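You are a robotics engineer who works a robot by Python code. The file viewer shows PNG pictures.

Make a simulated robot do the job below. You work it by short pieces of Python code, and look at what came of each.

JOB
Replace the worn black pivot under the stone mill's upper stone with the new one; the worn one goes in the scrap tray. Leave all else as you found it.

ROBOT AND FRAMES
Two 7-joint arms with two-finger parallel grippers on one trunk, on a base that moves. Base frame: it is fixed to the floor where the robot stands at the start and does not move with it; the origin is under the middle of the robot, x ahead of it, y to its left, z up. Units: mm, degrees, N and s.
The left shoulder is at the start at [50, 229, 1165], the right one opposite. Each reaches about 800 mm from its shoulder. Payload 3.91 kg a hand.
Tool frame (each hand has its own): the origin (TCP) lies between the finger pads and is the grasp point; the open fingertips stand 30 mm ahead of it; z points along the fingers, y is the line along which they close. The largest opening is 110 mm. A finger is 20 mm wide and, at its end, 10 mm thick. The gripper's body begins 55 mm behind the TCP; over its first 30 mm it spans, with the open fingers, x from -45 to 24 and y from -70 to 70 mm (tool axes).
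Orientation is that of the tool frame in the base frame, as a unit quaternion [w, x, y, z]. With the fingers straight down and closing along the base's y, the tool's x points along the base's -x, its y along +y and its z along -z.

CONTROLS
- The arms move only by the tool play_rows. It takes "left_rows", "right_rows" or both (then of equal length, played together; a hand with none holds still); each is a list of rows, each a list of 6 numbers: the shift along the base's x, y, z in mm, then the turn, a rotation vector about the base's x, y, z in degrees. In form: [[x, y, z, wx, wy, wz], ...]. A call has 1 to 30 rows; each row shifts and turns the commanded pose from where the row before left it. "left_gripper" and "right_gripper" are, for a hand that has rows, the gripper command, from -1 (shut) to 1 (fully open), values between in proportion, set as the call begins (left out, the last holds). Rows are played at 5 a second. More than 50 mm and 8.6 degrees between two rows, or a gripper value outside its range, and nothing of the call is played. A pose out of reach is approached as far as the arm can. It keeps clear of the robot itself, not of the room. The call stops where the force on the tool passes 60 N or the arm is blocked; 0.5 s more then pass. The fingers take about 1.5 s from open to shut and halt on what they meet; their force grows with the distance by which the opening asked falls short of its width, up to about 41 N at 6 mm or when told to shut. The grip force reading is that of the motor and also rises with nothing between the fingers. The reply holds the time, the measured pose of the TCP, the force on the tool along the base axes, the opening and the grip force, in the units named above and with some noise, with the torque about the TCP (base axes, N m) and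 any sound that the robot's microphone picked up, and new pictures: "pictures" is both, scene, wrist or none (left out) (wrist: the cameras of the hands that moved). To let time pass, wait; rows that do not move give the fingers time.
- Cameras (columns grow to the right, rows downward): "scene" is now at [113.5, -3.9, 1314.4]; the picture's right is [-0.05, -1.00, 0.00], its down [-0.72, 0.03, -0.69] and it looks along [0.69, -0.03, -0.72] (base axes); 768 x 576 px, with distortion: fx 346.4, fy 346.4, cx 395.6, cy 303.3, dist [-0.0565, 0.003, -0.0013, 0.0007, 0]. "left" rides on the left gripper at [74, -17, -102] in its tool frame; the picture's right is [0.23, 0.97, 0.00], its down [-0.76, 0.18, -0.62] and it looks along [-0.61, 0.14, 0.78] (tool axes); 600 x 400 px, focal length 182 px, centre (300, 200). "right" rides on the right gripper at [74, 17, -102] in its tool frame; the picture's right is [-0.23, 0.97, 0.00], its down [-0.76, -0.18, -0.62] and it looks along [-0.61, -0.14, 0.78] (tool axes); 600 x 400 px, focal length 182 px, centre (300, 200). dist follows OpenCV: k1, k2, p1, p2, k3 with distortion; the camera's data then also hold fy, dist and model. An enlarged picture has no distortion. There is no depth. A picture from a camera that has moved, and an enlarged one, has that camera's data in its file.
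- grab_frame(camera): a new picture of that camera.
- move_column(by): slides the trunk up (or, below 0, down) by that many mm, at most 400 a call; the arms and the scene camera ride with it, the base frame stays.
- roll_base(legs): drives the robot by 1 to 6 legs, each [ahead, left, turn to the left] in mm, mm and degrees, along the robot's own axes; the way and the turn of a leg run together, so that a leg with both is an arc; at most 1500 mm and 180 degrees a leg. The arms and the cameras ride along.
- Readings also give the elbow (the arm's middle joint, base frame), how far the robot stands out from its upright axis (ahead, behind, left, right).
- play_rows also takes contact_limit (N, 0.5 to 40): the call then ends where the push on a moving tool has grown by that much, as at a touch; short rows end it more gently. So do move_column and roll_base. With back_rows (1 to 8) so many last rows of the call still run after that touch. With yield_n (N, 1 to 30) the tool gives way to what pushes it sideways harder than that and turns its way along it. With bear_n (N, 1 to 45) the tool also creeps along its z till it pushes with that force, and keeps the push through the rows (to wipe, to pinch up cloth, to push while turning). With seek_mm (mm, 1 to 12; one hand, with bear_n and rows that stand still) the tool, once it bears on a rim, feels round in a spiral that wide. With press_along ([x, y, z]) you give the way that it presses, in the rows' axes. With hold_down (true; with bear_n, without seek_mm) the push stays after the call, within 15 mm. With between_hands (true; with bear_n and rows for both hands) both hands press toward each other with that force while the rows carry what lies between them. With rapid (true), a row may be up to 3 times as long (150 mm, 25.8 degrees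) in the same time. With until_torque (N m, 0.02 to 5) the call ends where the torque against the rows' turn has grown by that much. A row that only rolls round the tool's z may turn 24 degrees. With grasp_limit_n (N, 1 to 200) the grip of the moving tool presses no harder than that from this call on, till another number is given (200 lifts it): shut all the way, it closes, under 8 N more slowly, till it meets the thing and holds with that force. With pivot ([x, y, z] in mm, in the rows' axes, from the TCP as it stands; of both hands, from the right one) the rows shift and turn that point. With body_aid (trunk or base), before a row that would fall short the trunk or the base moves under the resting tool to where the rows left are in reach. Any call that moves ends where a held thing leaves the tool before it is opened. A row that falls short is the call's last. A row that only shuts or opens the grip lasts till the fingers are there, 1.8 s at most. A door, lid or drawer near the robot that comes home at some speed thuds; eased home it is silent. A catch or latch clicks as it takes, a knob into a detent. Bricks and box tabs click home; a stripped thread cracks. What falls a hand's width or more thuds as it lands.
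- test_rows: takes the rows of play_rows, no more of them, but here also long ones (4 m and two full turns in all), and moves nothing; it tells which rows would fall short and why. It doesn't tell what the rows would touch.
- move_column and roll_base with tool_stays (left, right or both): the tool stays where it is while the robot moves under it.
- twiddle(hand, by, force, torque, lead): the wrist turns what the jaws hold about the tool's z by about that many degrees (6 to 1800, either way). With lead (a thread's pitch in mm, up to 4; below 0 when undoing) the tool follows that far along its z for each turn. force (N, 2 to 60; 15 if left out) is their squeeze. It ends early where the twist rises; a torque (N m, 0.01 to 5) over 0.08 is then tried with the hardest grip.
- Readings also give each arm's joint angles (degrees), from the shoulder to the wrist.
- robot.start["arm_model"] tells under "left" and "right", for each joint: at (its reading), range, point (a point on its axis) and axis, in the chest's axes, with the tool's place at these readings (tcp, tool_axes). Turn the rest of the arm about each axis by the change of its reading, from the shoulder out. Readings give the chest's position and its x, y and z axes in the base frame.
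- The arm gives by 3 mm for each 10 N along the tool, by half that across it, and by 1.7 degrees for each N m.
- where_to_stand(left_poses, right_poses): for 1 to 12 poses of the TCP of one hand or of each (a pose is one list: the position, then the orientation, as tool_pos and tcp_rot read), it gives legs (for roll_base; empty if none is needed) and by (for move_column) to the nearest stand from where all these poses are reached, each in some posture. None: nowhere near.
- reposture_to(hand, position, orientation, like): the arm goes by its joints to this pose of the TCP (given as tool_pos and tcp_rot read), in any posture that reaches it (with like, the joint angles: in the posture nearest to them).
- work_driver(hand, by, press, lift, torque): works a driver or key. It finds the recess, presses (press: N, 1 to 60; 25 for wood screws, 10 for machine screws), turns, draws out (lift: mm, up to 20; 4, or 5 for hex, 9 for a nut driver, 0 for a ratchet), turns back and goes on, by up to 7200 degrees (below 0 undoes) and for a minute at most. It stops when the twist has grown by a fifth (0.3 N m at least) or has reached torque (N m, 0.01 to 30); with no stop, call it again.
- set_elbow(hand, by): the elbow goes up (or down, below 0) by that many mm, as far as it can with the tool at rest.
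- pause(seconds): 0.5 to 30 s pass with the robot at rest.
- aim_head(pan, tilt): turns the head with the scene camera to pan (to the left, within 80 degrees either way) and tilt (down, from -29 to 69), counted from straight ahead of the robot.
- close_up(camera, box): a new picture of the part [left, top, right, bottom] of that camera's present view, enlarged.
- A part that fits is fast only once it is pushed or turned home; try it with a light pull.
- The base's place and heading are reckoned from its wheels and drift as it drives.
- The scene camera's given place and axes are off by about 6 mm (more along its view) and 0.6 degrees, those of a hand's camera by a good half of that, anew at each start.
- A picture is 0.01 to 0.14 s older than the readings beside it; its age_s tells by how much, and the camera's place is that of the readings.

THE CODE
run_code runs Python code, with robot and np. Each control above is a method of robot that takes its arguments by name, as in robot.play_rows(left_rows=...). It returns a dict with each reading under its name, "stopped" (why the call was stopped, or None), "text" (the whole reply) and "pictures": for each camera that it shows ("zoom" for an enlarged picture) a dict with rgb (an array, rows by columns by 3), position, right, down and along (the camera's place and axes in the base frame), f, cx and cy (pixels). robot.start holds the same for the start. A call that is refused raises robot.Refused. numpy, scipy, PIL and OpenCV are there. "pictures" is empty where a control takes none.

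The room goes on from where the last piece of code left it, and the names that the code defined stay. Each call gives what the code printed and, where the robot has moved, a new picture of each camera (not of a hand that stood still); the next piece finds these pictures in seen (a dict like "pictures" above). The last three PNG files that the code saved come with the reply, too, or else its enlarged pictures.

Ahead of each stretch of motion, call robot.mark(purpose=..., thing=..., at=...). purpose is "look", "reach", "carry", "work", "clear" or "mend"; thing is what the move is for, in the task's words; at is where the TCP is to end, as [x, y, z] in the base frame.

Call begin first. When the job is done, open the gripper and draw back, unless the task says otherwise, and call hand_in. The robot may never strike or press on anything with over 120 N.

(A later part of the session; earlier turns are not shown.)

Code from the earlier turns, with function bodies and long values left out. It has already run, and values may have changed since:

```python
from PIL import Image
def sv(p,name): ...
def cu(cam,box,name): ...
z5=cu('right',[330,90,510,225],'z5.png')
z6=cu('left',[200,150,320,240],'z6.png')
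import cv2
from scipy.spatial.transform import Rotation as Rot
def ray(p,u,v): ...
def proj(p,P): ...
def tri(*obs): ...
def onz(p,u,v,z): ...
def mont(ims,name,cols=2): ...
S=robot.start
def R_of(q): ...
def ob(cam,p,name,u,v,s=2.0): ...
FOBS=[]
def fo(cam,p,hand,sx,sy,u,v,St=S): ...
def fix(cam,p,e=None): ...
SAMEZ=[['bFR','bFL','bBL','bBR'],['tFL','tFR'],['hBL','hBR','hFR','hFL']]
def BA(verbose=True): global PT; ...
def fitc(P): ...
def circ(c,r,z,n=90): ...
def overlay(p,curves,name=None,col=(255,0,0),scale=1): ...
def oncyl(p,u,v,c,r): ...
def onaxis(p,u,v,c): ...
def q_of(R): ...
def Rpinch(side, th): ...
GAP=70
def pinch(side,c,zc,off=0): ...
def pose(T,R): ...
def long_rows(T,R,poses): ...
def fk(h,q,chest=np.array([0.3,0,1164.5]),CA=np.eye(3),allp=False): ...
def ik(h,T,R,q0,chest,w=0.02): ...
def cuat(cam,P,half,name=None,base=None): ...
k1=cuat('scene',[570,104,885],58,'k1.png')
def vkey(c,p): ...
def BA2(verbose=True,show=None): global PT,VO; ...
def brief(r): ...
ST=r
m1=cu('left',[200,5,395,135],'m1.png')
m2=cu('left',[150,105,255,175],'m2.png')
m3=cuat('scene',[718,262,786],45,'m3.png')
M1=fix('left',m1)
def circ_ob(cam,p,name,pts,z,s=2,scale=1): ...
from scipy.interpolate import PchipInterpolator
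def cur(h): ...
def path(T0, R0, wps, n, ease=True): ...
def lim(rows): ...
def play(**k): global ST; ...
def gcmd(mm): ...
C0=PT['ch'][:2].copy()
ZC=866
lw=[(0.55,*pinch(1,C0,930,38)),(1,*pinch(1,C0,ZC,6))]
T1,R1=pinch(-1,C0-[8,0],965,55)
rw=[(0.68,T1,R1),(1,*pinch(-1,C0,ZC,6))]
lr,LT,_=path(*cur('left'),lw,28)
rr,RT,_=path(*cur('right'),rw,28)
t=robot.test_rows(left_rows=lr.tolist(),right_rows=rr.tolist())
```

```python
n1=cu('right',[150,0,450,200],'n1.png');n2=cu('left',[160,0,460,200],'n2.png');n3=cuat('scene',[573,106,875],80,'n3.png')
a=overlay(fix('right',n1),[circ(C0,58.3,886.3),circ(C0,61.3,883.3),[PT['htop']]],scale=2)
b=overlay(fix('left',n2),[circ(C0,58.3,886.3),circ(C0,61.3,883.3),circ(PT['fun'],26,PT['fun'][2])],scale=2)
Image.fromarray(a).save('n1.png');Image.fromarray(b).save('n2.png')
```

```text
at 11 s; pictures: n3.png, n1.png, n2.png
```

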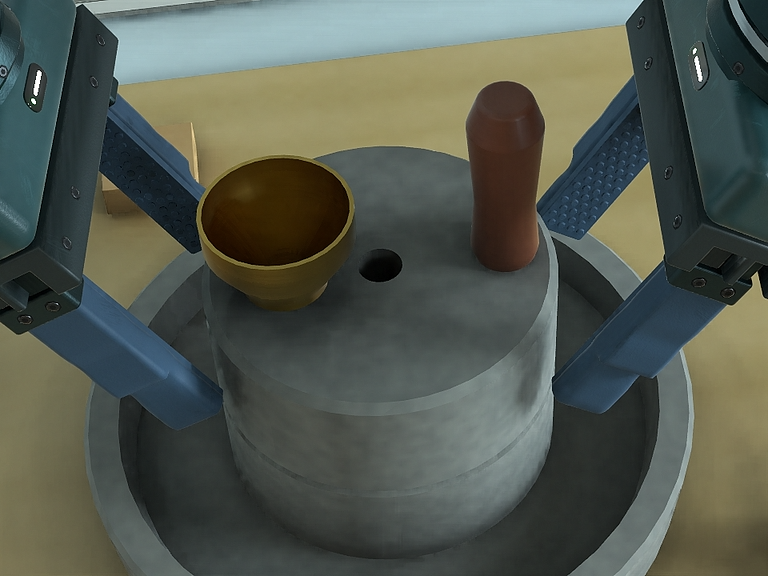

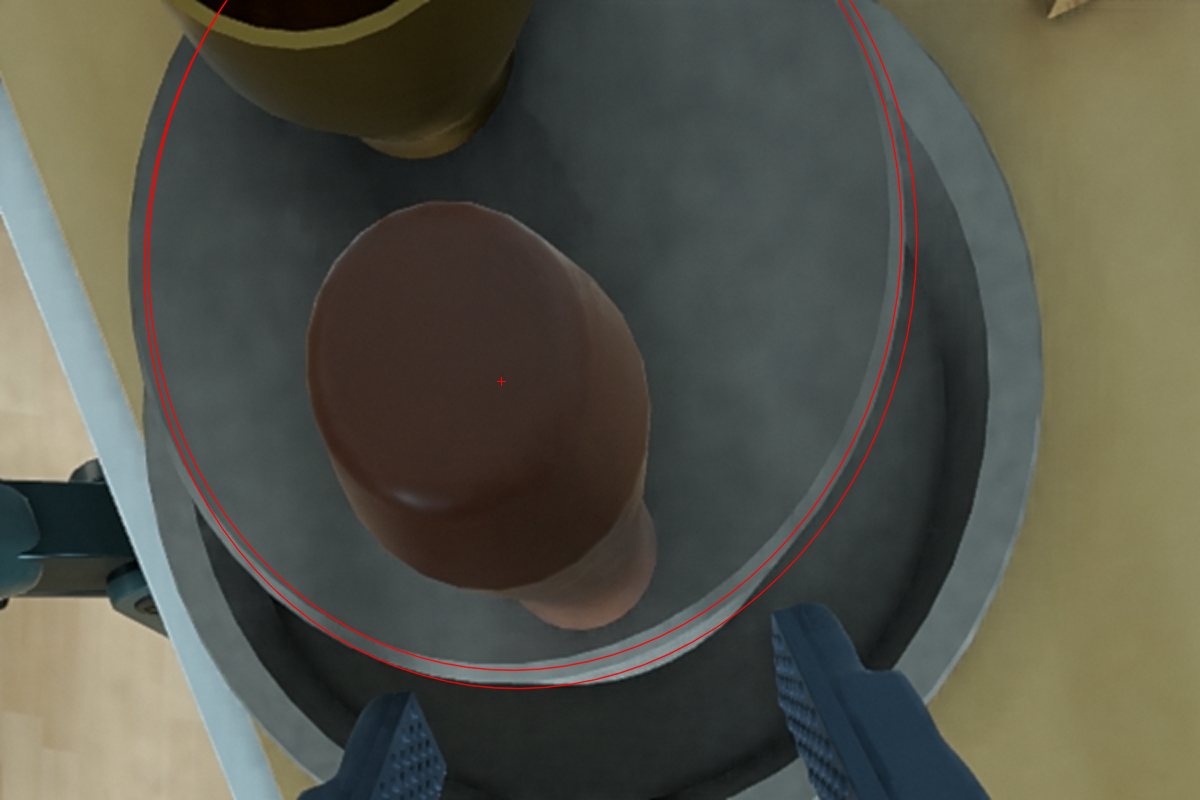

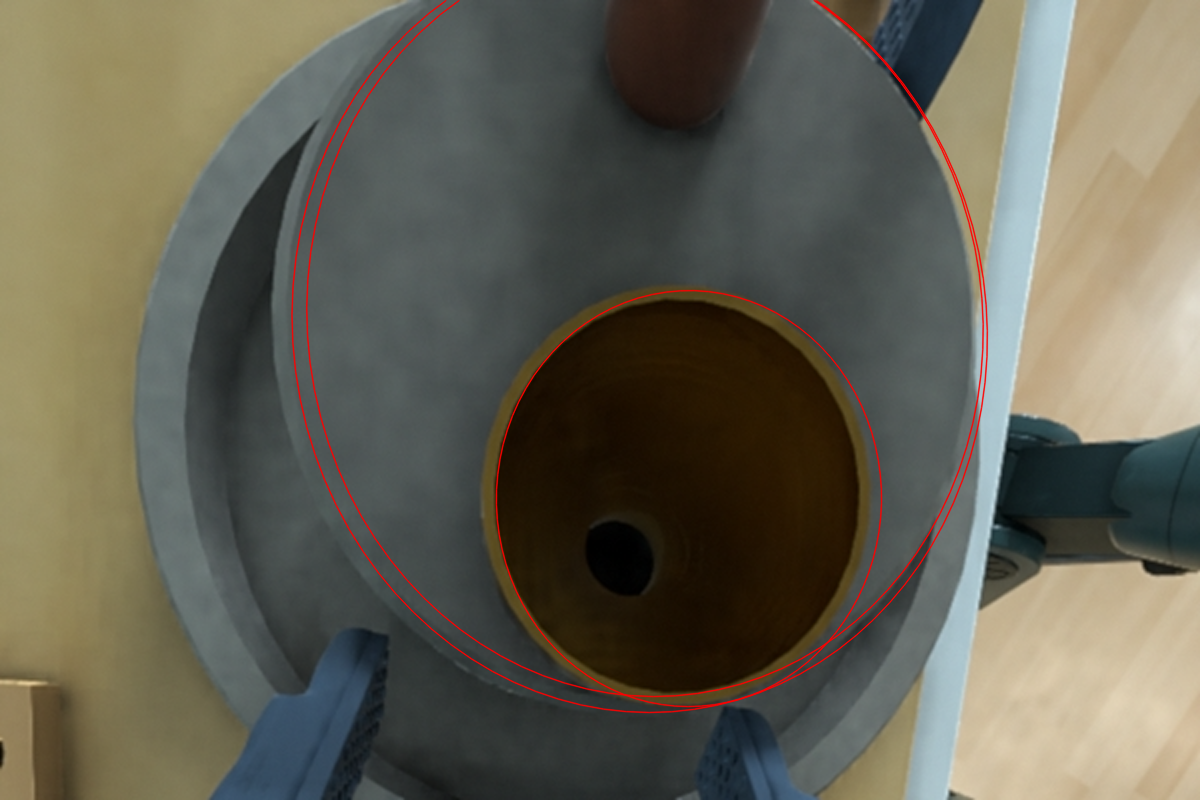

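```python
N1=fix('right',n1);N2=fix('left',n2);N3=fix('scene',n3)
def h2(pts): return [((u+.5)/2-.5,(v+.5)/2-.5) for u,v in pts]
pr=h2([(180,45),(143,140),(129,260),(145,380),(200,495),(290,596),(400,650),(500,664),(600,648),(700,598),(780,522),(845,425),(882,310),(889,220),(875,90),(840,15)])
pl=h2([(425,12),(350,100),(305,200),(290,300),(305,420),(345,515),(410,600),(480,655),(930,505),(965,400),(972,300),(950,190),(900,90),(830,17)])
for z in (884,886.3,889): print(z,fitc([onz(N1,u,v,z) for u,v in pr]),fitc([onz(N2,u,v,z) for u,v in pl]))
for h,p,uv in (('right',N1,[(772,613),(412,692)]),('left',N2,[(724,706),(388,634)])):
    T,R=cur(h);X=[T+R@np.array([9.5,s*35.4,30]) for s in (1,-1)]
    print(h,X,[onz(p,u,v,X[0][2]) for u,v in h2(uv)],'scene',proj(N3,X))
print(onz(N3,380.5,265,886.3),onz(N3,223,392,866),onz(N3,553,381,866))
```

```text
884 (array([571.29, 109.42,  60.01]), np.float64(0.6693197125223236)) (array([575.5 , 105.62,  59.59]), np.float64(0.6208309771226013))
886.3 (array([571.61, 108.14,  58.88]), np.float64(0.6567188205211849)) (array([575.81, 106.69,  58.56]), np.float64(0.6101126811367337))
889 (array([571.98, 106.63,  57.55]), np.float64(0.6419264680885135)) (array([576.18, 107.95,  57.35]), np.float64(0.5975303326830002))
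right [array([608.83,  50.14, 866.03]), array([538.03,  50.  , 865.78])] [array([607.49,  50.65, 866.03]), array([536.86,  50.37, 866.03])] scene [[534.2  223.04]
 [549.55 375.78]]
left [array([538.02, 161.63, 866.17]), array([608.82, 161.73, 866.15])] [array([541.94, 161.81, 866.17]), array([613.04, 161.46, 866.17])] scene [[221.76 389.64]
 [232.76 235.25]]
[573.57 106.47 886.3 ] [537.15 161.17 866.  ] [535.59  49.01 866.  ]
at 11 s; pictures: none, as the robot has not moved
```

```python
for h,p in (('right',n1),('left',n2),('right',seen['right']),('left',seen['left']),('left',robot.grab_frame(camera='left')['pictures']['left'])):
    T,R=cur(h);print(h,p['position'],R.T@(p['position']-T),(R.T@np.c_[p['right'],p['down'],p['along']]).T.ravel()*100)
for h,p in (('right',z5),('left',z6),('left',S['pictures']['left'])):
    T,R=np.array(S[h+'_tool_pos']),R_of(S[h+'_tcp_rot']);print(h,p['position'],R.T@(p['position']-T),(R.T@np.c_[p['right'],p['down'],p['along']]).T.ravel()*100)
for h in ('left','right'): print(fk(h,np.array(ST[h+'_joint angles']),np.array(ST['chest position']),np.array(ST['chest axes']).T)[0],cur(h)[0])
print(ST['chest position'],ST['chest axes'],ST['robot x, y, heading'])
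```

```text
right [ 589.2   41.2 1012.6] [  74.75   16.26 -101.62] [-22.68  97.39   0.   -76.25 -17.76 -62.21 -60.59 -14.12  78.3 ]
left [ 592.4  172.7 1013.2] [  73.45  -18.94 -102.87] [ 22.61  97.42   0.01 -76.21  17.69 -62.28 -60.67  14.07  78.25]
right [ 589.2   41.2 1012.6] [  74.75   16.26 -101.62] [-22.68  97.39   0.   -76.25 -17.76 -62.21 -60.59 -14.12  78.3 ]
left [ 592.4  172.7 1013.2] [  73.45  -18.94 -102.87] [ 22.61  97.42   0.01 -76.21  17.69 -62.28 -60.67  14.07  78.25]
left [ 592.4  172.7 1013.2] [  73.45  -18.94 -102.87] [ 22.61  97.42   0.01 -76.21  17.69 -62.28 -60.67  14.07  78.25]
right [ 332.5  -71.7 1180.8] [  74.2    17.6  -102.04] [-22.7   97.39  -0.07 -76.19 -17.79 -62.27 -60.67 -14.07  78.23]
left [ 223.   174.7 1238.9] [  74.   -15.3 -103.7] [ 22.67  97.39   0.   -76.19  17.73 -62.3  -60.67  14.13  78.22]
left [ 223.   174.7 1238.9] [  74.   -15.3 -103.7] [ 22.67  97.39   0.   -76.19  17.73 -62.3  -60.67  14.13  78.22]
[573.18 186.13 887.81] [573.4 184.9 887.4]
[572.25  28.31 886.81] [573.4  26.9 887.2]
[79.6, 92.3, 1165.4] [[1.0, 0.0005, 0.0], [-0.0005, 1.0, 0.0], [0.0, 0.0, 1.0]] [78.9, 91.0, -0.0]
at 11 s; pictures: none, as the robot has not moved
```

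```python
MOUNT={'left':np.array([74,-17,-102.]),'right':np.array([74,17,-102.])}
MR={'left':np.array([[22.67,97.39,0],[-76.19,17.73,-62.3],[-60.67,14.13,78.22]]).T/100,'right':np.array([[-22.67,97.39,0],[-76.19,-17.73,-62.3],[-60.67,-14.13,78.22]]).T/100}
def tcp_cam(h,p=None):
    p=p or robot.grab_frame(camera=h)['pictures'][h]
    R=Rot.from_matrix(np.c_[p['right'],p['down'],p['along']]@MR[h].T).as_matrix();return np.array(p['position'])-R@MOUNT[h],R
TS={'left':tcp_cam('left',z6),'right':tcp_cam('right',z5)}
FOBS=[(c,p,*TS['left' if T[1]>0 else 'right'],sx,sy,u,v) for c,p,T,R,sx,sy,u,v in FOBS]
def fo2(cam,p,TR,gap,sx,sy,u,v): FOBS.append((cam,p,TR[0]+TR[1]@np.array([0,sy*(gap/2-55),0]),TR[1],sx,sy,u,v))
TN={'left':tcp_cam('left',n2),'right':tcp_cam('right',n1)}
fo2('right',n1,TN['right'],70.1,1,1,*h2([(772,613)])[0]);fo2('right',n1,TN['right'],70.1,1,-1,*h2([(412,692)])[0])
fo2('left',n2,TN['left'],70.1,1,1,*h2([(724,706)])[0]);fo2('left',n2,TN['left'],70.1,1,-1,*h2([(388,634)])[0])
fo2('scene',n3,TN['left'],70.1,1,1,223,392);fo2('scene',n3,TN['right'],70.1,1,-1,553,381)
circ_ob('right',n1,'ch',pr,886.3,1.5);circ_ob('left',n2,'ch',pl,886.3,1.5)
circ_ob('left',n2,'fun',h2([(482,500),(500,410),(560,327),(620,294),(680,286),(760,305),(830,370),(868,480),(852,595),(800,668),(740,699),(680,706),(600,688),(530,628),(495,565)]),919.3,1)
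ob('scene',n3,'ch',380.5,265,1.5);ob('scene',n3,'htop',505,102,2);ob('right',n1,'htop',446/2,352/2,3)
BA2(show=['ch','fun','htop','ntip','bFL','bBL','bh','hFL'])
print(TN['left'][0],TN['right'][0]);print({k:v for k,v in VO.items()})
```

```text
ch right [571.61 108.14  58.88] 0.66
ch left [575.81 106.69  58.56] 0.61
fun left [571.63 139.64  26.24] 0.73
cost 55.120221567530834 135
{'scene': array([-1.06, -4.69, -2.86,  0.16,  0.12,  0.52]), 'left': array([ 1.83, -2.51, -7.22,  0.15, -0.12,  0.09]), 'right': array([ 0.16, -0.51,  4.16,  0.25,  0.29,  0.46])} [-0.52  0.85 -0.63 -1.09  0.11 -0.12]
bBL [780.2  414.08 770.13] [2.27 1.67 1.78]
bFL [406.41 368.46 770.06] [0.96 1.15 1.76]
bh [736.63 218.35 784.93] [1.2  0.63 1.89]
ch [572.99 107.57 888.85] [0.44 0.38 0.91]
fun [569.19 140.75 922.27] [0.46 0.42 0.99]
hFL [498.97 -43.27 780.29] [0.6  0.6  1.21]
htop [578.62  64.27 959.11] [0.53 0.44 0.99]
ntip [517.87 -59.73 823.81] [0.68 0.61 1.26]
[575.41 185.79 887.86] [572.68  27.87 887.23]
{('left', np.float64(223.0), np.float64(174.7), np.float64(1238.9)): array([0.19, 0.19, 0.35]), ('left', np.float64(302.2), np.float64(266.4), np.float64(1238.5)): array([-0.55, -0.11, -0.12]), ('left', np.float64(572.2), np.float64(250.6), np.float64(1155.7)): array([ 0.59, -0.43, -0.04]), ('left', np.float64(592.4), np.float64(172.7), np.float64(1013.2)): array([-0.72, -0.06,  0.12]), ('right', np.float64(332.5), np.float64(-71.7), np.float64(1180.8)): array([ 0.31, -0.19, -0.32]), ('right', np.float64(412.5), np.float64(18.5), np.float64(1180.6)): array([0.26, 0.84, 0.38]), ('right', np.float64(589.2), np.float64(41.2), np.float64(1012.6)): array([ 0.23, -0.32, -0.11]), ('scene', np.float64(113.5), np.float64(-3.9), np.float64(1314.4)): array([-0.37, -0.01, -0.15]), ('scene', np.float64(193.1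), np.float64(87.6), np.float64(1314.4)): array([ 0.16,  0.11, -0.05]), ('scene', np.float64(193.2), np.float64(87.7), np.float64(1314.8)): array([-0.16,  0.11, -0.16]), ('scene', np.float64(193.3), np.float64(87.8), np.float64(1314.5)): array([ 0.07, -0.13,  0.11])}
at 11 s; pictures: none, as the robot has not moved
```

```python
C0=PT['ch'][:2].copy()
robot.mark(purpose='reach',thing="the stone mill's upper stone",at=[573.4,34,889])
play(left_rows=[[-1.2,-2.4,.8,0,0,0],[-0.7,-2.2,.7,0,0,0]],right_rows=[[.1,3.2,1.1,0,0,0],[0,2.9,1.0,0,0,0]])
Z=[[0,0,0,0,0,0]]
mid=(cur('left')[0]-cur('right')[0])/2
r=play(left_rows=Z*5,right_rows=Z*5,between_hands=True,bear_n=32,pivot=mid.tolist())
print(r['text']);print(tcp_cam('left')[0],tcp_cam('right')[0])
```

```text
t 11.8 stopped None
  left [572.7, 181.2, 889.4] [0.182, 0.684, -0.682, 0.183] F [0.1, 3.4, 0.4] M [0.07, 0.0, -0.02] gap 70.1 0.7 q [53.8, 33.4, -57.6, 90.3, -99.1, 77.7, -44.7]
  right [572.8, 33.2, 890.0] [-0.181, 0.682, 0.684, 0.183] F [0.8, 0.3, 0.1] M [0.05, 0.02, 0.0] gap 70.1 0.1 q [72.3, 34.3, -84.8, 89.3, -85.7, 61.0, -40.8]
  left joints allow a turn about the tool's z of : [120.0, -220.0]
  right joints allow a turn about the tool's z of : [210.0, -130.0]
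t 13.0 stopped None
  left [572.3, 179.9, 888.7] [0.17, 0.688, -0.686, 0.168] F [-2.4, 31.9, 2.1] M [0.69, 0.04, -0.26] gap 72.3 8.9 q [54.8, 32.4, -58.6, 89.8, -100.6, 79.1, -43.3]
  right [573.5, 35.2, 888.1] [-0.17, 0.686, 0.687, 0.168] F [-4.8, -29.7, 1.1] M [-0.59, 0.04, 0.28] gap 72.2 8.3 q [73.0, 33.0, -85.5, 88.4, -86.8, 62.5, -39.4]
  left_mean force : [-2.18, 23.0, 0.68]
  right_mean force : [-2.44, -20.77, 0.86]
  left joints allow a turn about the tool's z of : [130.0, -220.0]
  right joints allow a turn about the tool's z of : [210.0, -130.0]
t: 13.0
left_tool_pos: [572.3, 179.9, 888.7]
left_tcp_rot: [0.17, 0.688, -0.686, 0.168]
left_wrist_force: [-2.4, 31.9, 2.1]
left_mean force: [-2.18, 23.0, 0.68]
left_wrist_torque: [0.69, 0.04, -0.26]
left_finger_gap: 72.3
left_gripper_force: 8.9
left_joint angles: [54.8, 32.4, -58.6, 89.8, -100.6, 79.1, -43.3]
left_elbow: [355.8, 471.9, 1018.2]
right_tool_pos: [573.5, 35.2, 888.1]
right_tcp_rot: [-0.17, 0.686, 0.687, 0.168]
right_wrist_force: [-4.8, -29.7, 1.1]
right_mean force: [-2.44, -20.77, 0.86]
right_wrist_torque: [-0.59, 0.04, 0.28]
right_finger_gap: 72.2
right_gripper_force: 8.3
right_joint angles: [73.0, 33.0, -85.5, 88.4, -86.8, 62.5, -39.4]
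right_elbow: [391.7, -287.3, 1086.7]
left joints allow a turn about the tool's z of: [130.0, -220.0]
right joints allow a turn about the tool's z of: [210.0, -130.0]
trunk travel left (down, up): [-385.0, 118.0]
robot x, y, heading: [78.8, 91.0, -0.0]
stands out: [550.0, 295.0, 455.0, 445.0]
chest position: [79.3, 92.1, 1165.6]
chest axes: [[1.0, 0.0006, 0.0009], [-0.0006, 1.0, -0.0003], [-0.0009, 0.0003, 1.0]]
head pan, tilt: [-2.7, 46.3]
[573.51 180.9  888.9 ] [573.3   34.67 887.68]
at 13 s; pictures: scene, right, left
```

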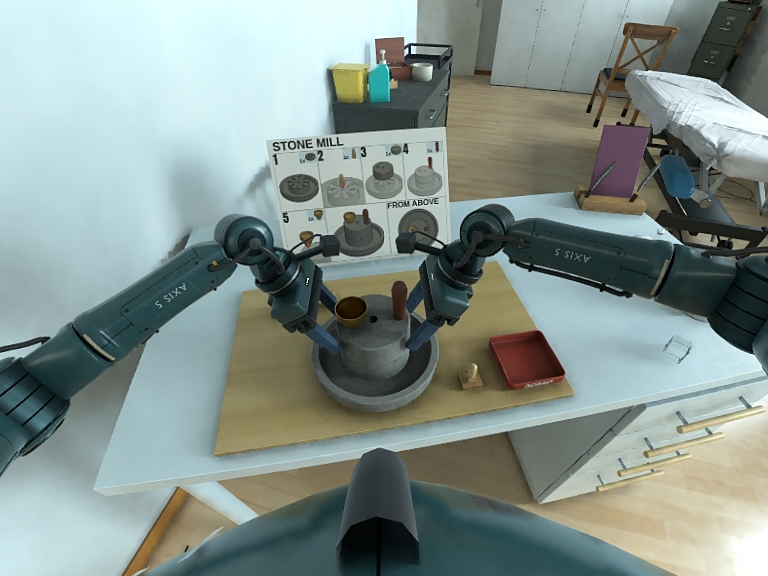

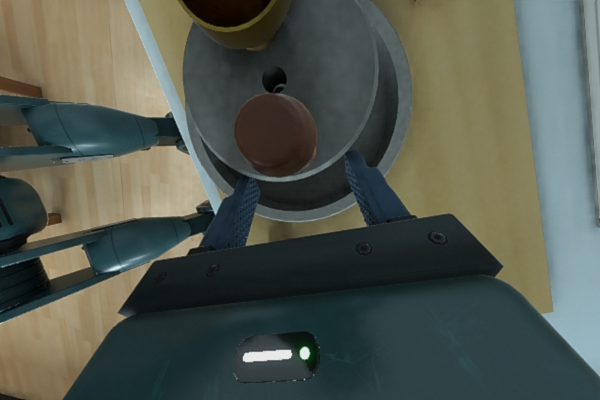

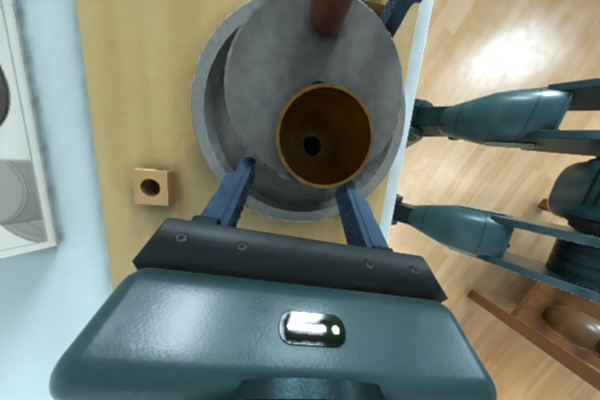

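```python
REF=dict(st=dict(ST),r=cu('right',[160,0,460,200],'ref_r.png'),l=cu('left',[160,0,460,200],'ref_l.png'),s=cuat('scene',[573,106,875],80,'ref_s.png'),hole=cu('right',[245,58,305,98],'ref_h.png'))
def both(rows,**k):
    mid=(cur('left')[0]-cur('right')[0])/2
    return play(left_rows=rows,right_rows=rows,between_hands=True,bear_n=32,pivot=mid.tolist(),**k)
robot.mark(purpose='carry',thing="the stone mill's upper stone",at=[483,236,818])
rows=[[-.3,0,1.5,0,0,0],[-.2,0,2.5,0,0,0]]+[[0,0,d,0,0,0] for d in (3,4,5,5,6,6,6,6,5,3)]
r=both(rows)
p1=cuat('scene',[573,106,890],90,'p1.png')
```

```text
t 15.9 stopped None
  left [571.7, 140.7, 942.6] [-0.182, -0.683, 0.683, -0.183] F [0.0, -0.8, -0.1] M [-0.02, -0.03, 0.01] gap 69.7 0.1 q [60.0, 28.3, -57.7, 91.6, -98.7, 81.9, -36.9]
  right [573.2, 74.2, 942.7] [-0.182, 0.682, 0.684, 0.183] F [0.0, 0.0, -0.2] M [0.0, 0.01, 0.01] gap 70.2 0.1 q [77.5, 29.2, -83.1, 89.9, -85.1, 65.0, -33.5]
  left joints allow a turn about the tool's z of : [130.0, -210.0]
  right joints allow a turn about the tool's z of : [210.0, -130.0]
at 16 s; pictures: scene, right, left, ref_s.png, ref_h.png, p1.png
```

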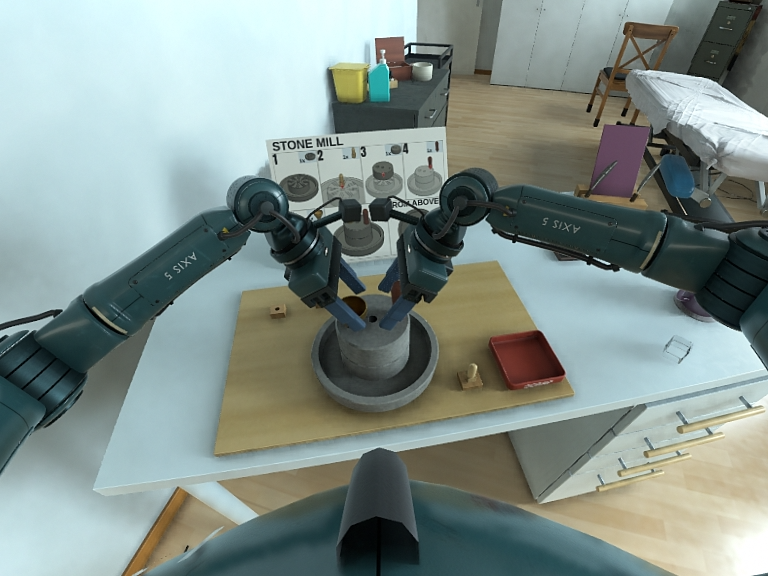

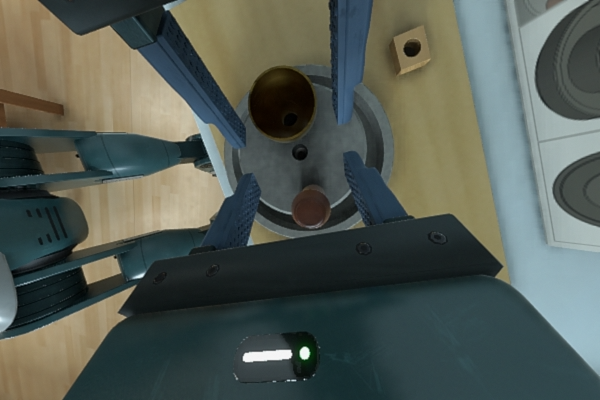

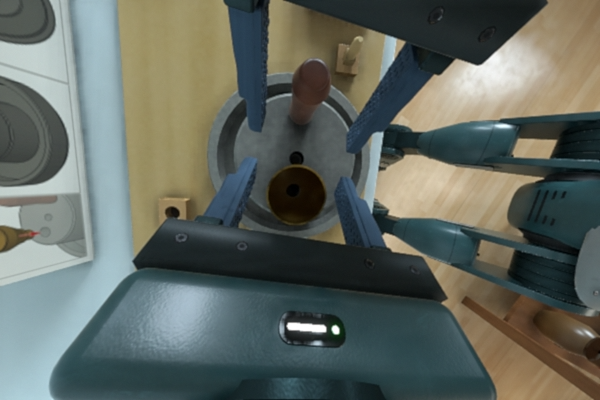

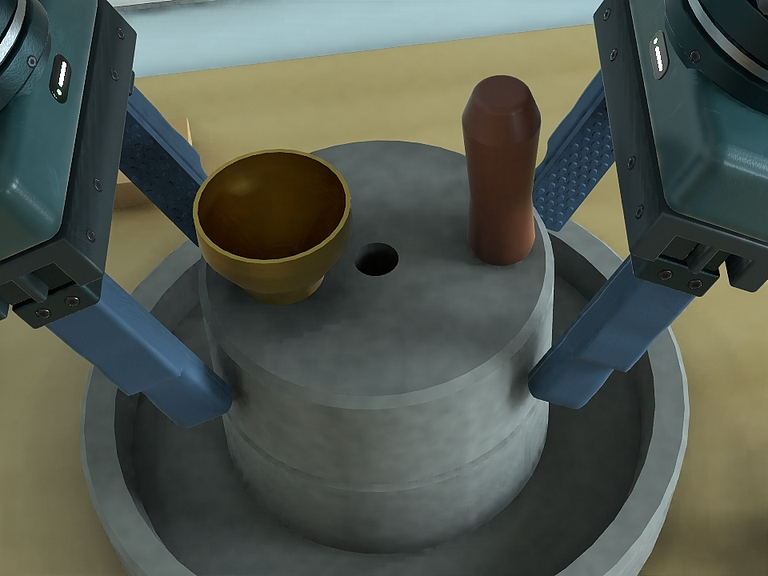

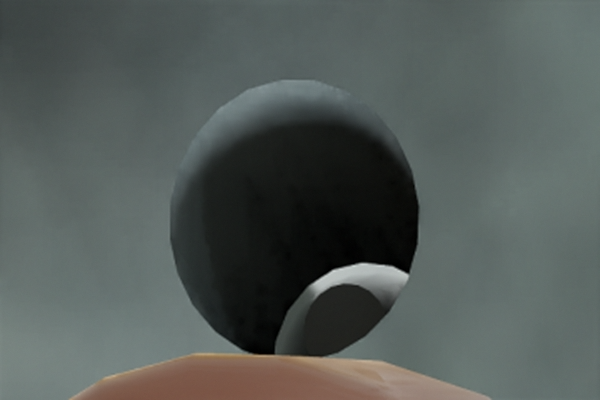

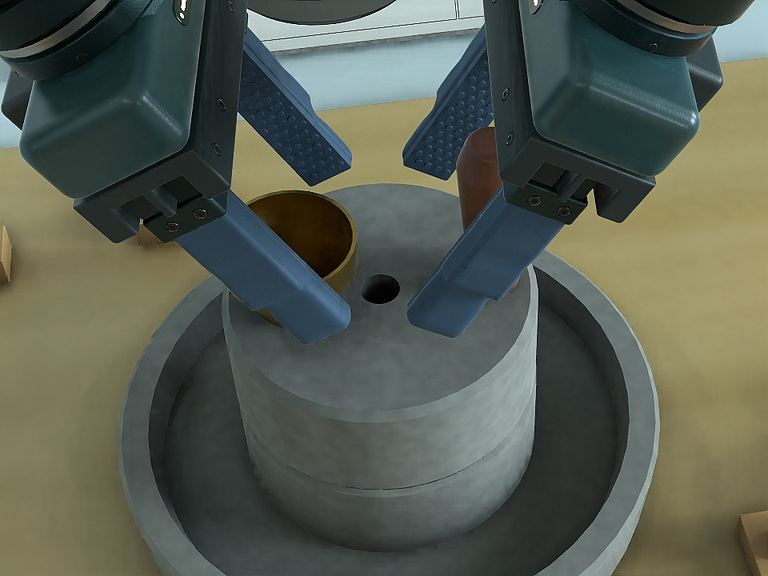

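```python
print(r['text'])
p2=cuat('scene',[573,106,875],80,'p2.png')
p3=cuat('scene',[512,106,850],22,'p3.png')
p4=cu('right',[225,90,375,190],'p4.png')
print(p2['position'],REF['s']['position'],p2['cx'],REF['s']['cx'],p2['cy'],REF['s']['cy'],p2['along'],REF['s']['along'])
```

```text
t: 15.9
left_tool_pos: [571.7, 140.7, 942.6]
left_tcp_rot: [-0.182, -0.683, 0.683, -0.183]
left_wrist_force: [0.0, -0.8, -0.1]
left_wrist_torque: [-0.02, -0.03, 0.01]
left_finger_gap: 69.7
left_gripper_force: 0.1
left_joint angles: [60.0, 28.3, -57.7, 91.6, -98.7, 81.9, -36.9]
left_elbow: [377.9, 450.7, 1033.2]
right_tool_pos: [573.2, 74.2, 942.7]
right_tcp_rot: [-0.182, 0.682, 0.684, 0.183]
right_wrist_force: [0.0, 0.0, -0.2]
right_wrist_torque: [0.0, 0.01, 0.01]
right_finger_gap: 70.2
right_gripper_force: 0.1
right_joint angles: [77.5, 29.2, -83.1, 89.9, -85.1, 65.0, -33.5]
right_elbow: [403.2, -269.7, 1107.7]
left joints allow a turn about the tool's z of: [130.0, -210.0]
right joints allow a turn about the tool's z of: [210.0, -130.0]
trunk travel left (down, up): [-385.0, 118.0]
robot x, y, heading: [78.9, 91.0, -0.0]
stands out: [548.0, 295.0, 434.0, 427.0]
chest position: [79.5, 91.8, 1166.0]
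chest axes: [[1.0, 0.0005, 0.0], [-0.0005, 1.0, 0.0], [0.0, 0.0, 1.0]]
head pan, tilt: [-2.7, 46.3]
[ 193.2   87.7 1314.5] [ 192.3   88.1 1314.6] 488.4 483.5 183.2 182.9 [ 0.69 -0.03 -0.72] [ 0.69 -0.03 -0.72]
at 16 s; pictures: p2.png, p3.png, p4.png
```

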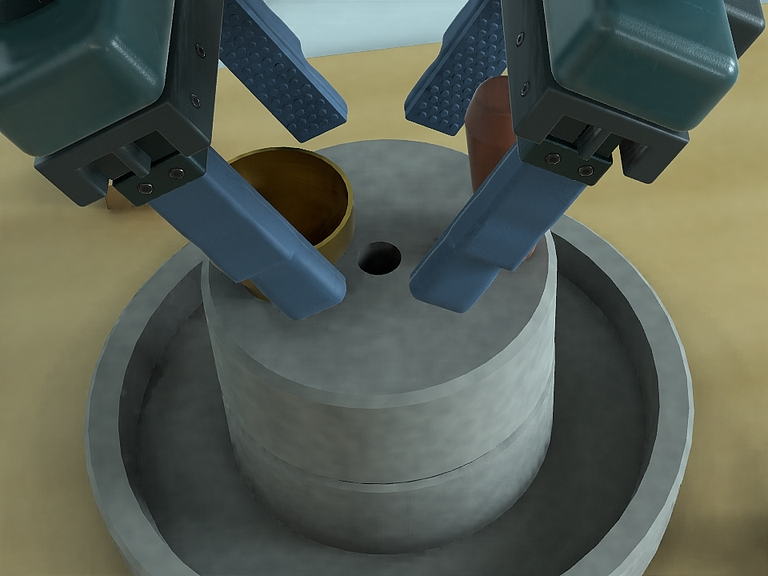

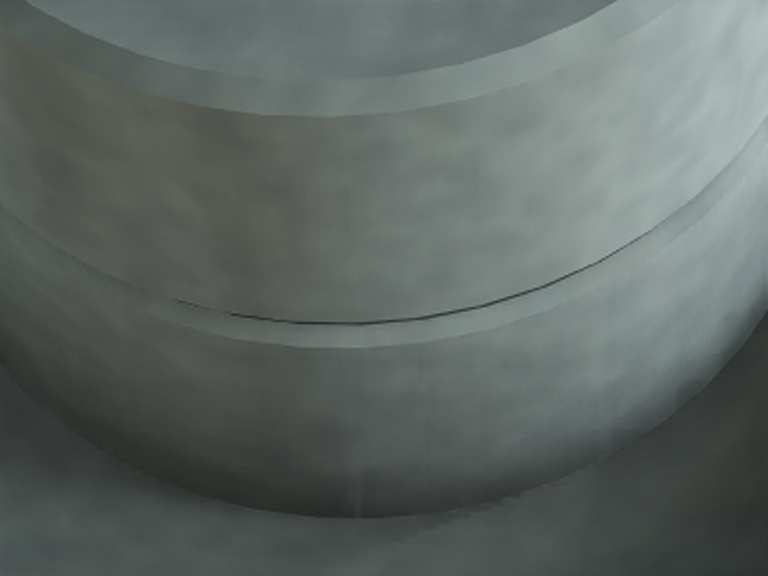

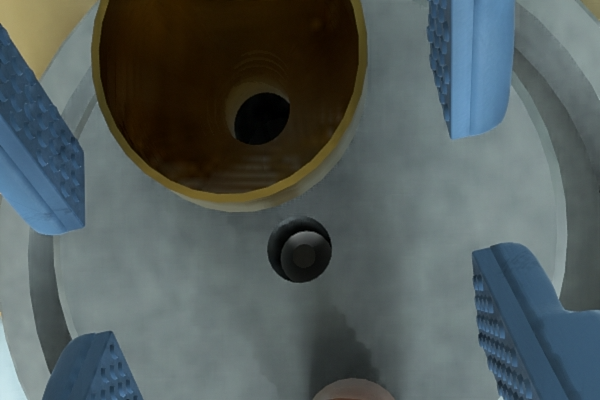

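```python
P4=fix('right',p4);print('hole',onz(P4,299.3,249.3,888.9),'pivot tip',onz(P4,305,257,872),onz(fix('scene',p2),379.5,258,888.9))
TH=40;GAP=102;ZC=869;CS=np.array([573.2,107.7])
Tl,Rl=tcp_cam('left');Tr,Rr=tcp_cam('right');print(Tl,Tr)
lr,_,_=path(Tl,cur('left')[1],[(0.5,*pinch(1,CS,908,9)),(1,*pinch(1,CS,ZC,4))],12)
rr,_,_=path(Tr,cur('right')[1],[(0.5,*pinch(-1,CS,908,9)),(1,*pinch(-1,CS,ZC,4))],12)
t=robot.test_rows(left_rows=lr.tolist(),right_rows=rr.tolist());print(t['text'])
robot.mark(purpose='mend',thing="the stone mill's upper stone",at=pinch(-1,CS,ZC)[0].tolist())
play(left_rows=lr,right_rows=rr,left_gripper=gcmd(GAP),right_gripper=gcmd(GAP))
print(tcp_cam('left')[0],tcp_cam('right')[0],pinch(1,CS,ZC)[0],pinch(-1,CS,ZC)[0])
p2=cuat('scene',[573,106,875],80,'p2.png')
```

```text
hole [573.57 107.64 888.9 ] pivot tip [573.26 107.44 872.  ] [574.05 108.01 888.9 ]
[573.01 141.34 942.82] [571.73  73.44 943.5 ]
every row is in reach
t 18.8 stopped None
  left [571.2, 171.1, 885.3] [0.24, 0.666, -0.663, 0.245] F [1.4, 1.8, 1.6] M [-0.02, -0.14, 0.14] gap 102.2 1.6 q [48.7, 33.9, -53.5, 89.4, -93.6, 71.2, -50.8]
  right [573.5, 43.5, 885.1] [-0.242, 0.666, 0.663, 0.241] F [0.6, 0.7, -0.9] M [0.01, -0.03, 0.0] gap 102.3 0.1 q [65.9, 35.3, -79.6, 87.8, -80.3, 55.7, -48.5]
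  left joints allow a turn about the tool's z of : [120.0, -220.0]
  right joints allow a turn about the tool's z of : [270.0, -120.0]
[573.71 171.9  884.63] [573.66  43.91 885.05] [573.2  167.41 885.49] [573.2   47.99 885.49]
at 19 s; pictures: scene, right, left, p2.png
```

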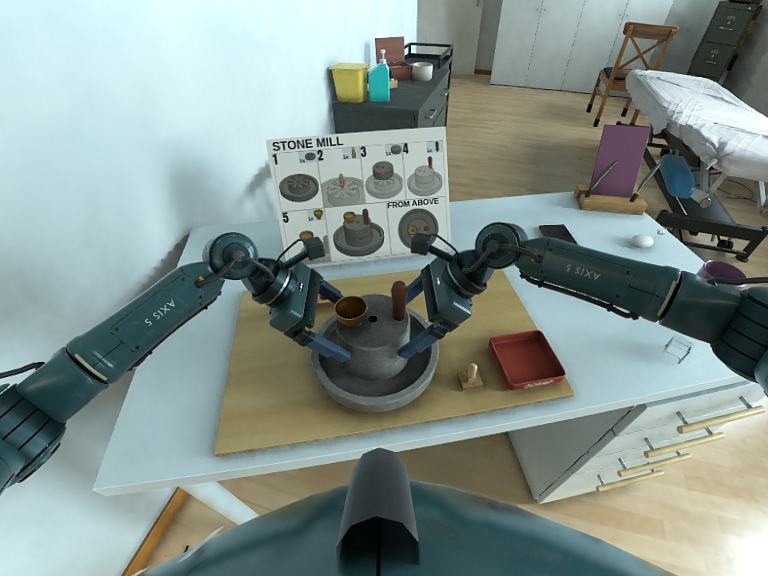

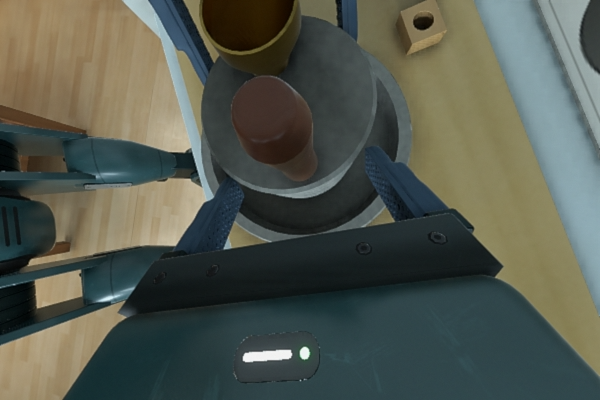

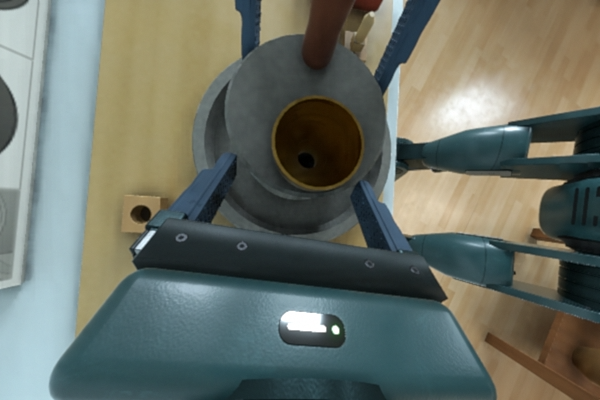

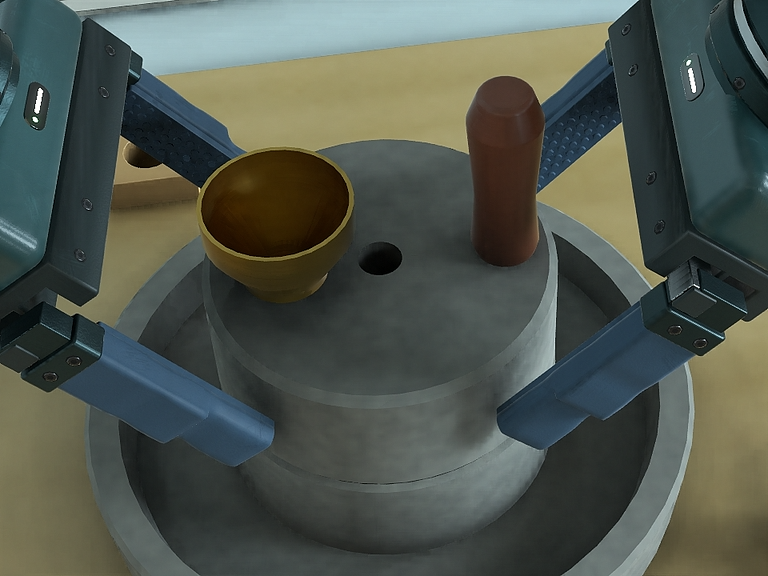

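```python
BN=38
def both(rows,**k):
    mid=(cur('left')[0]-cur('right')[0])/2
    return play(left_rows=rows,right_rows=rows,between_hands=True,bear_n=BN,pivot=mid.tolist(),**k)
robot.mark(purpose='carry',thing="the stone mill's upper stone",at=[483,250,815])
r=both(Z*5+[[-.2,0,1.5,0,0,0],[-.1,0,2,0,0,0],[0,0,2,0,0,0],[0,0,1.5,0,0,0]])
print(tcp_cam('left')[0],tcp_cam('right')[0])
p2=cuat('scene',[573,106,875],80,'p2.png')
```

```text
t 21.1 stopped None
  left [573.0, 165.7, 886.0] [0.226, 0.673, -0.668, 0.223] F [0.5, 36.8, -7.5] M [0.83, 0.05, -0.15] gap 105.3 19.2 q [50.8, 32.3, -55.2, 88.7, -95.9, 73.3, -48.0]
  right [574.8, 49.2, 884.6] [-0.228, 0.673, 0.668, 0.222] F [-1.8, -35.2, -7.3] M [-0.79, 0.03, 0.35] gap 105.2 18.6 q [67.6, 33.6, -80.8, 87.4, -82.5, 57.6, -45.1]
  left joints allow a turn about the tool's z of : [120.0, -220.0]
  right joints allow a turn about the tool's z of : [220.0, -120.0]
[576.06 164.86 886.  ] [574.42  48.44 885.52]
at 21 s; pictures: scene, right, left, p2.png
```

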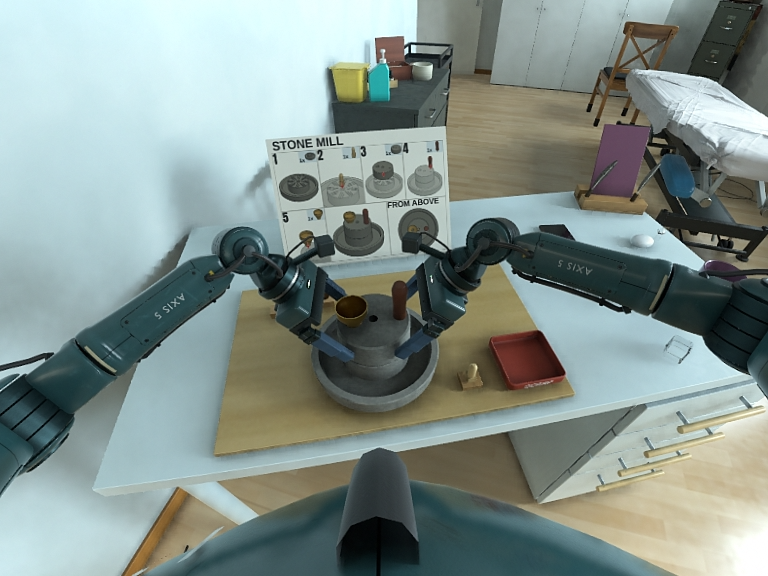

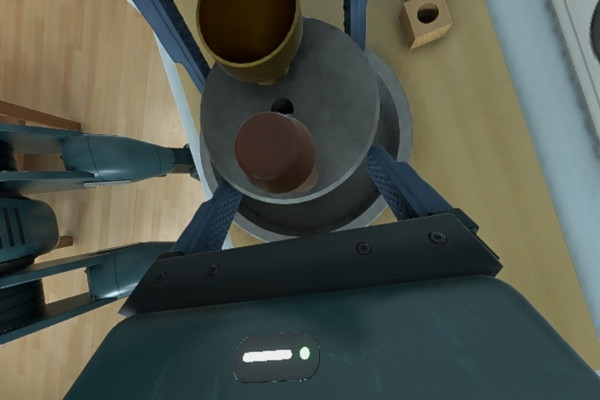

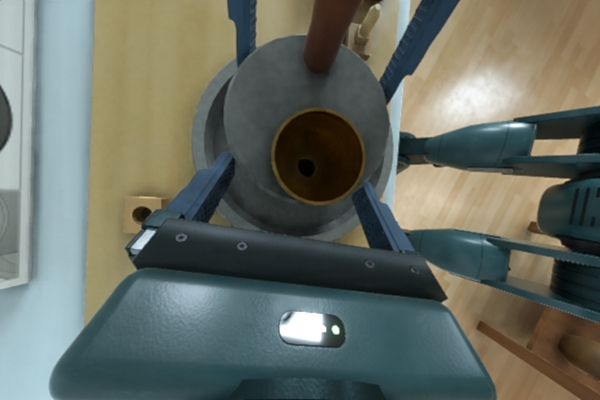

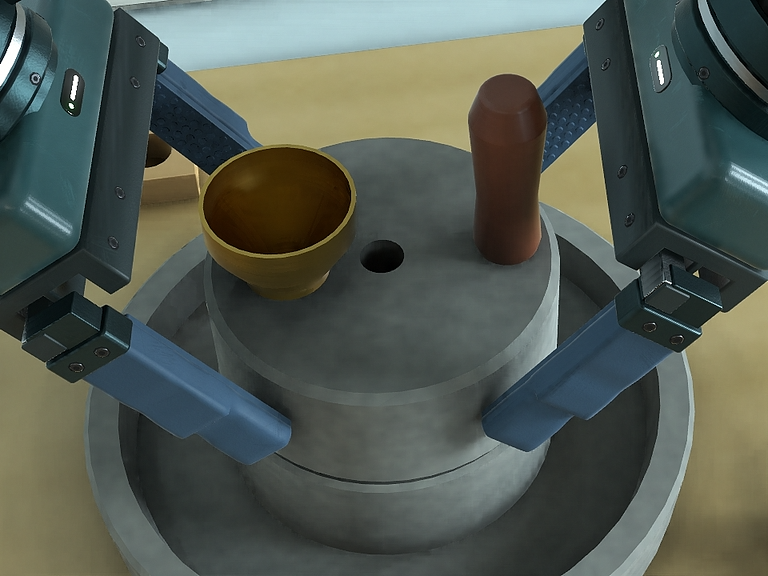

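```python
def dark_blob(p,P,rad_mm=11):
    uv=proj(p,P)[0];R=rad_mm*p['f']/((np.array(P)-p['position'])@p['along'])
    g=cv2.GaussianBlur(np.asarray(p['rgb']).astype('float32').mean(2),(0,0),1);yy,xx=np.mgrid[:g.shape[0],:g.shape[1]]
    d=np.hypot(xx-uv[0],yy-uv[1]);ring=np.median(g[(d>R)&(d<1.3*R)]);m=(d<1.3*R)&(g<0.72*ring)
    n,lab,st,ce=cv2.connectedComponentsWithStats(m.astype('uint8'));return ce[1+np.argmax(st[1:,4])]
def inhand():
    out=[]
    for h in ('left','right'):
        im=np.asarray(robot.grab_frame(camera=h)['pictures'][h]['rgb']).astype(float)+1
        R_,G_,B_=im[...,0],im[...,1],im[...,2]
        m=((B_/R_<0.55)&(G_/R_>0.5)) if h=='left' else ((R_/G_>1.2)&(B_/G_>0.7))
        m[:, :215]=0;m[:,385:]=0;m[230:]=0;m[:90]=0
        m=cv2.morphologyEx(m.astype('uint8'),cv2.MORPH_CLOSE,np.ones((5,5)))
        c=max(cv2.findContours(m,cv2.RETR_EXTERNAL,cv2.CHAIN_APPROX_NONE)[0],key=cv2.contourArea);M=cv2.moments(cv2.convexHull(c))
        out+= [M['m10']/M['m00'],M['m01']/M['m00'],np.sqrt(M['m00']/np.pi)]
    return np.array(out)
print(inhand())
r=both([[-.2,0,2,0,0,0],[-.2,0,3,0,0,0],[0,0,3,0,0,0],[0,0,2,0,0,0]])
print(tcp_cam('left')[0],tcp_cam('right')[0]);print(inhand())
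p2=cuat('scene',[573,106,875],80,'p2.png')
```

```text
[317.67 156.01  47.14 274.34 151.95  38.89]
t 22.4 stopped None
  left [573.3, 160.3, 897.2] [0.227, 0.674, -0.667, 0.224] F [1.4, 27.5, -4.0] M [1.61, -0.27, 0.37] gap 109.1 9.1 q [51.7, 32.2, -55.0, 89.7, -95.7, 73.9, -46.3]
  right [574.7, 51.7, 894.6] [-0.228, 0.673, 0.667, 0.223] F [4.9, -20.3, -10.0] M [-0.45, -0.84, -2.08] gap 109.6 11.6 q [68.6, 33.5, -80.5, 88.1, -82.4, 58.2, -43.9]
  left joints allow a turn about the tool's z of : [120.0, -220.0]
  right joints allow a turn about the tool's z of : [220.0, -120.0]
[574.8  161.1  895.32] [575.06  52.48 894.95]
[313.7  162.67  45.48 284.14 171.98  34.75]
at 23 s; pictures: scene, right, left, p2.png
```

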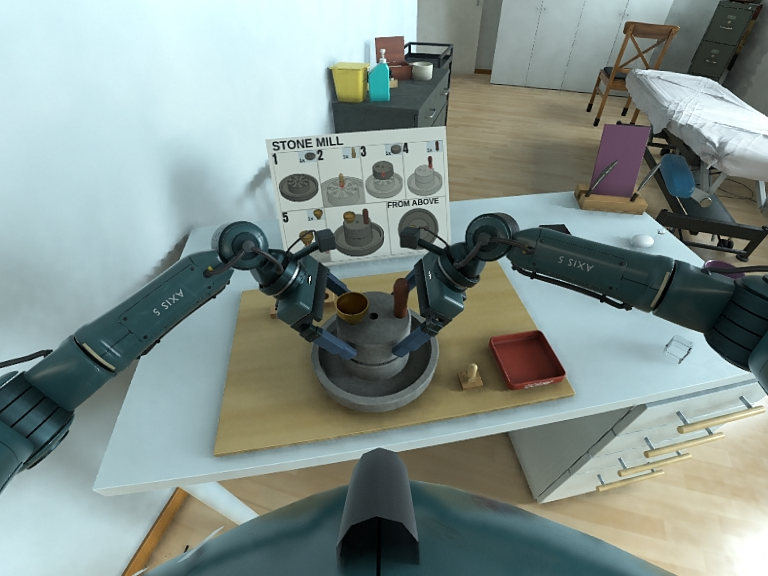

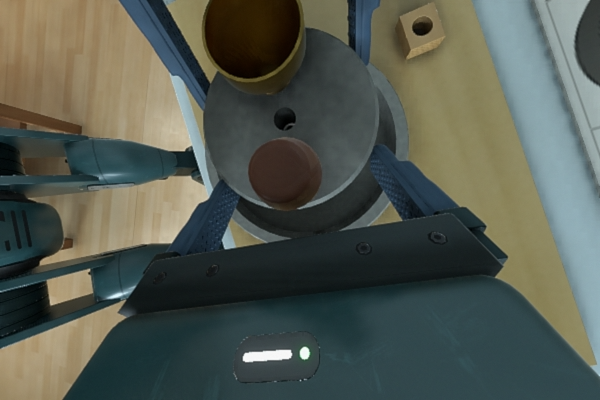

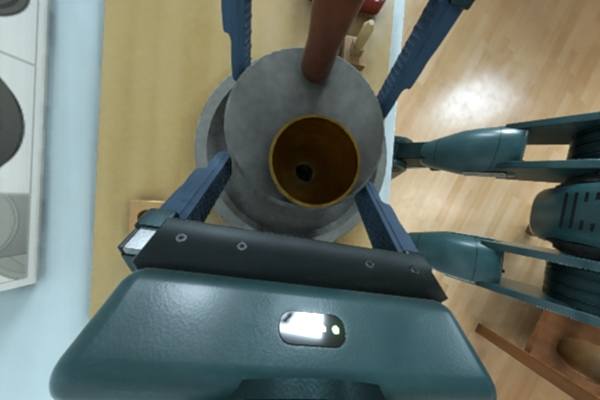

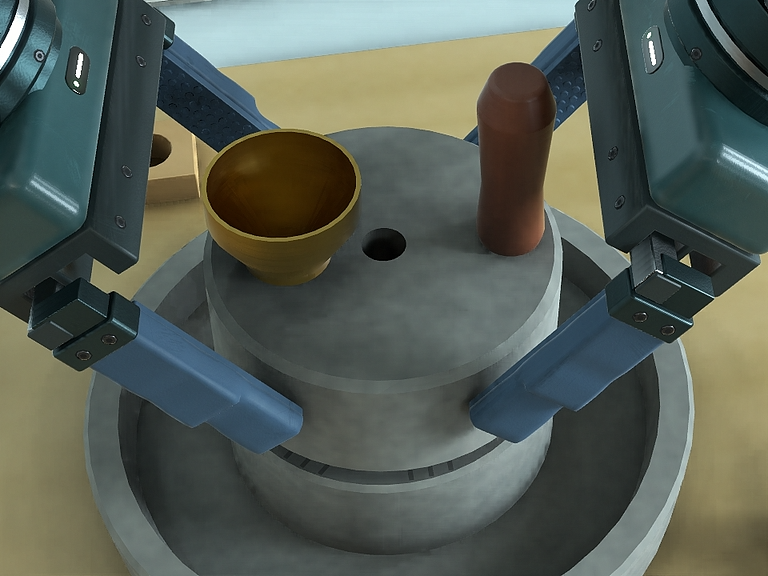

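```python
print(inhand())
r=robot.pause(seconds=0.5);brief(r);ST={**ST,**r};print(inhand())
print(tcp_cam('left')[0],tcp_cam('right')[0])
p2=cuat('scene',[573,106,875],80,'p2.png')
p3=cuat('scene',[515,106,865],34,'p3.png')
p4=cu('right',[170,50,425,220],'p4.png')
```

```text
[314.11 160.86  45.39 284.45 173.4   34.78]
t 23.4 stopped None
  left [573.0, 159.7, 894.5] [0.229, 0.673, -0.665, 0.228] F [1.4, 29.1, -7.0] M [0.73, -0.06, -0.11] gap 109.5 40.1 q [51.3, 32.2, -54.9, 89.8, -95.6, 73.4, -46.6]
  right [574.1, 52.8, 894.2] [-0.229, 0.672, 0.667, 0.226] F [-1.4, -30.0, -7.4] M [-0.75, 0.11, 0.3] gap 109.3 40.0 q [68.3, 33.6, -80.5, 88.3, -82.6, 57.6, -44.0]
  left_mean force : [1.35, 29.66, -6.97]
  right_mean force : [-0.89, -29.92, -8.71]
[314.09 160.88  45.41 284.31 173.43  34.66]
[574.36 161.01 895.03] [573.93  53.32 893.91]
at 23 s; pictures: scene, p2.png, p3.png, p4.png
```

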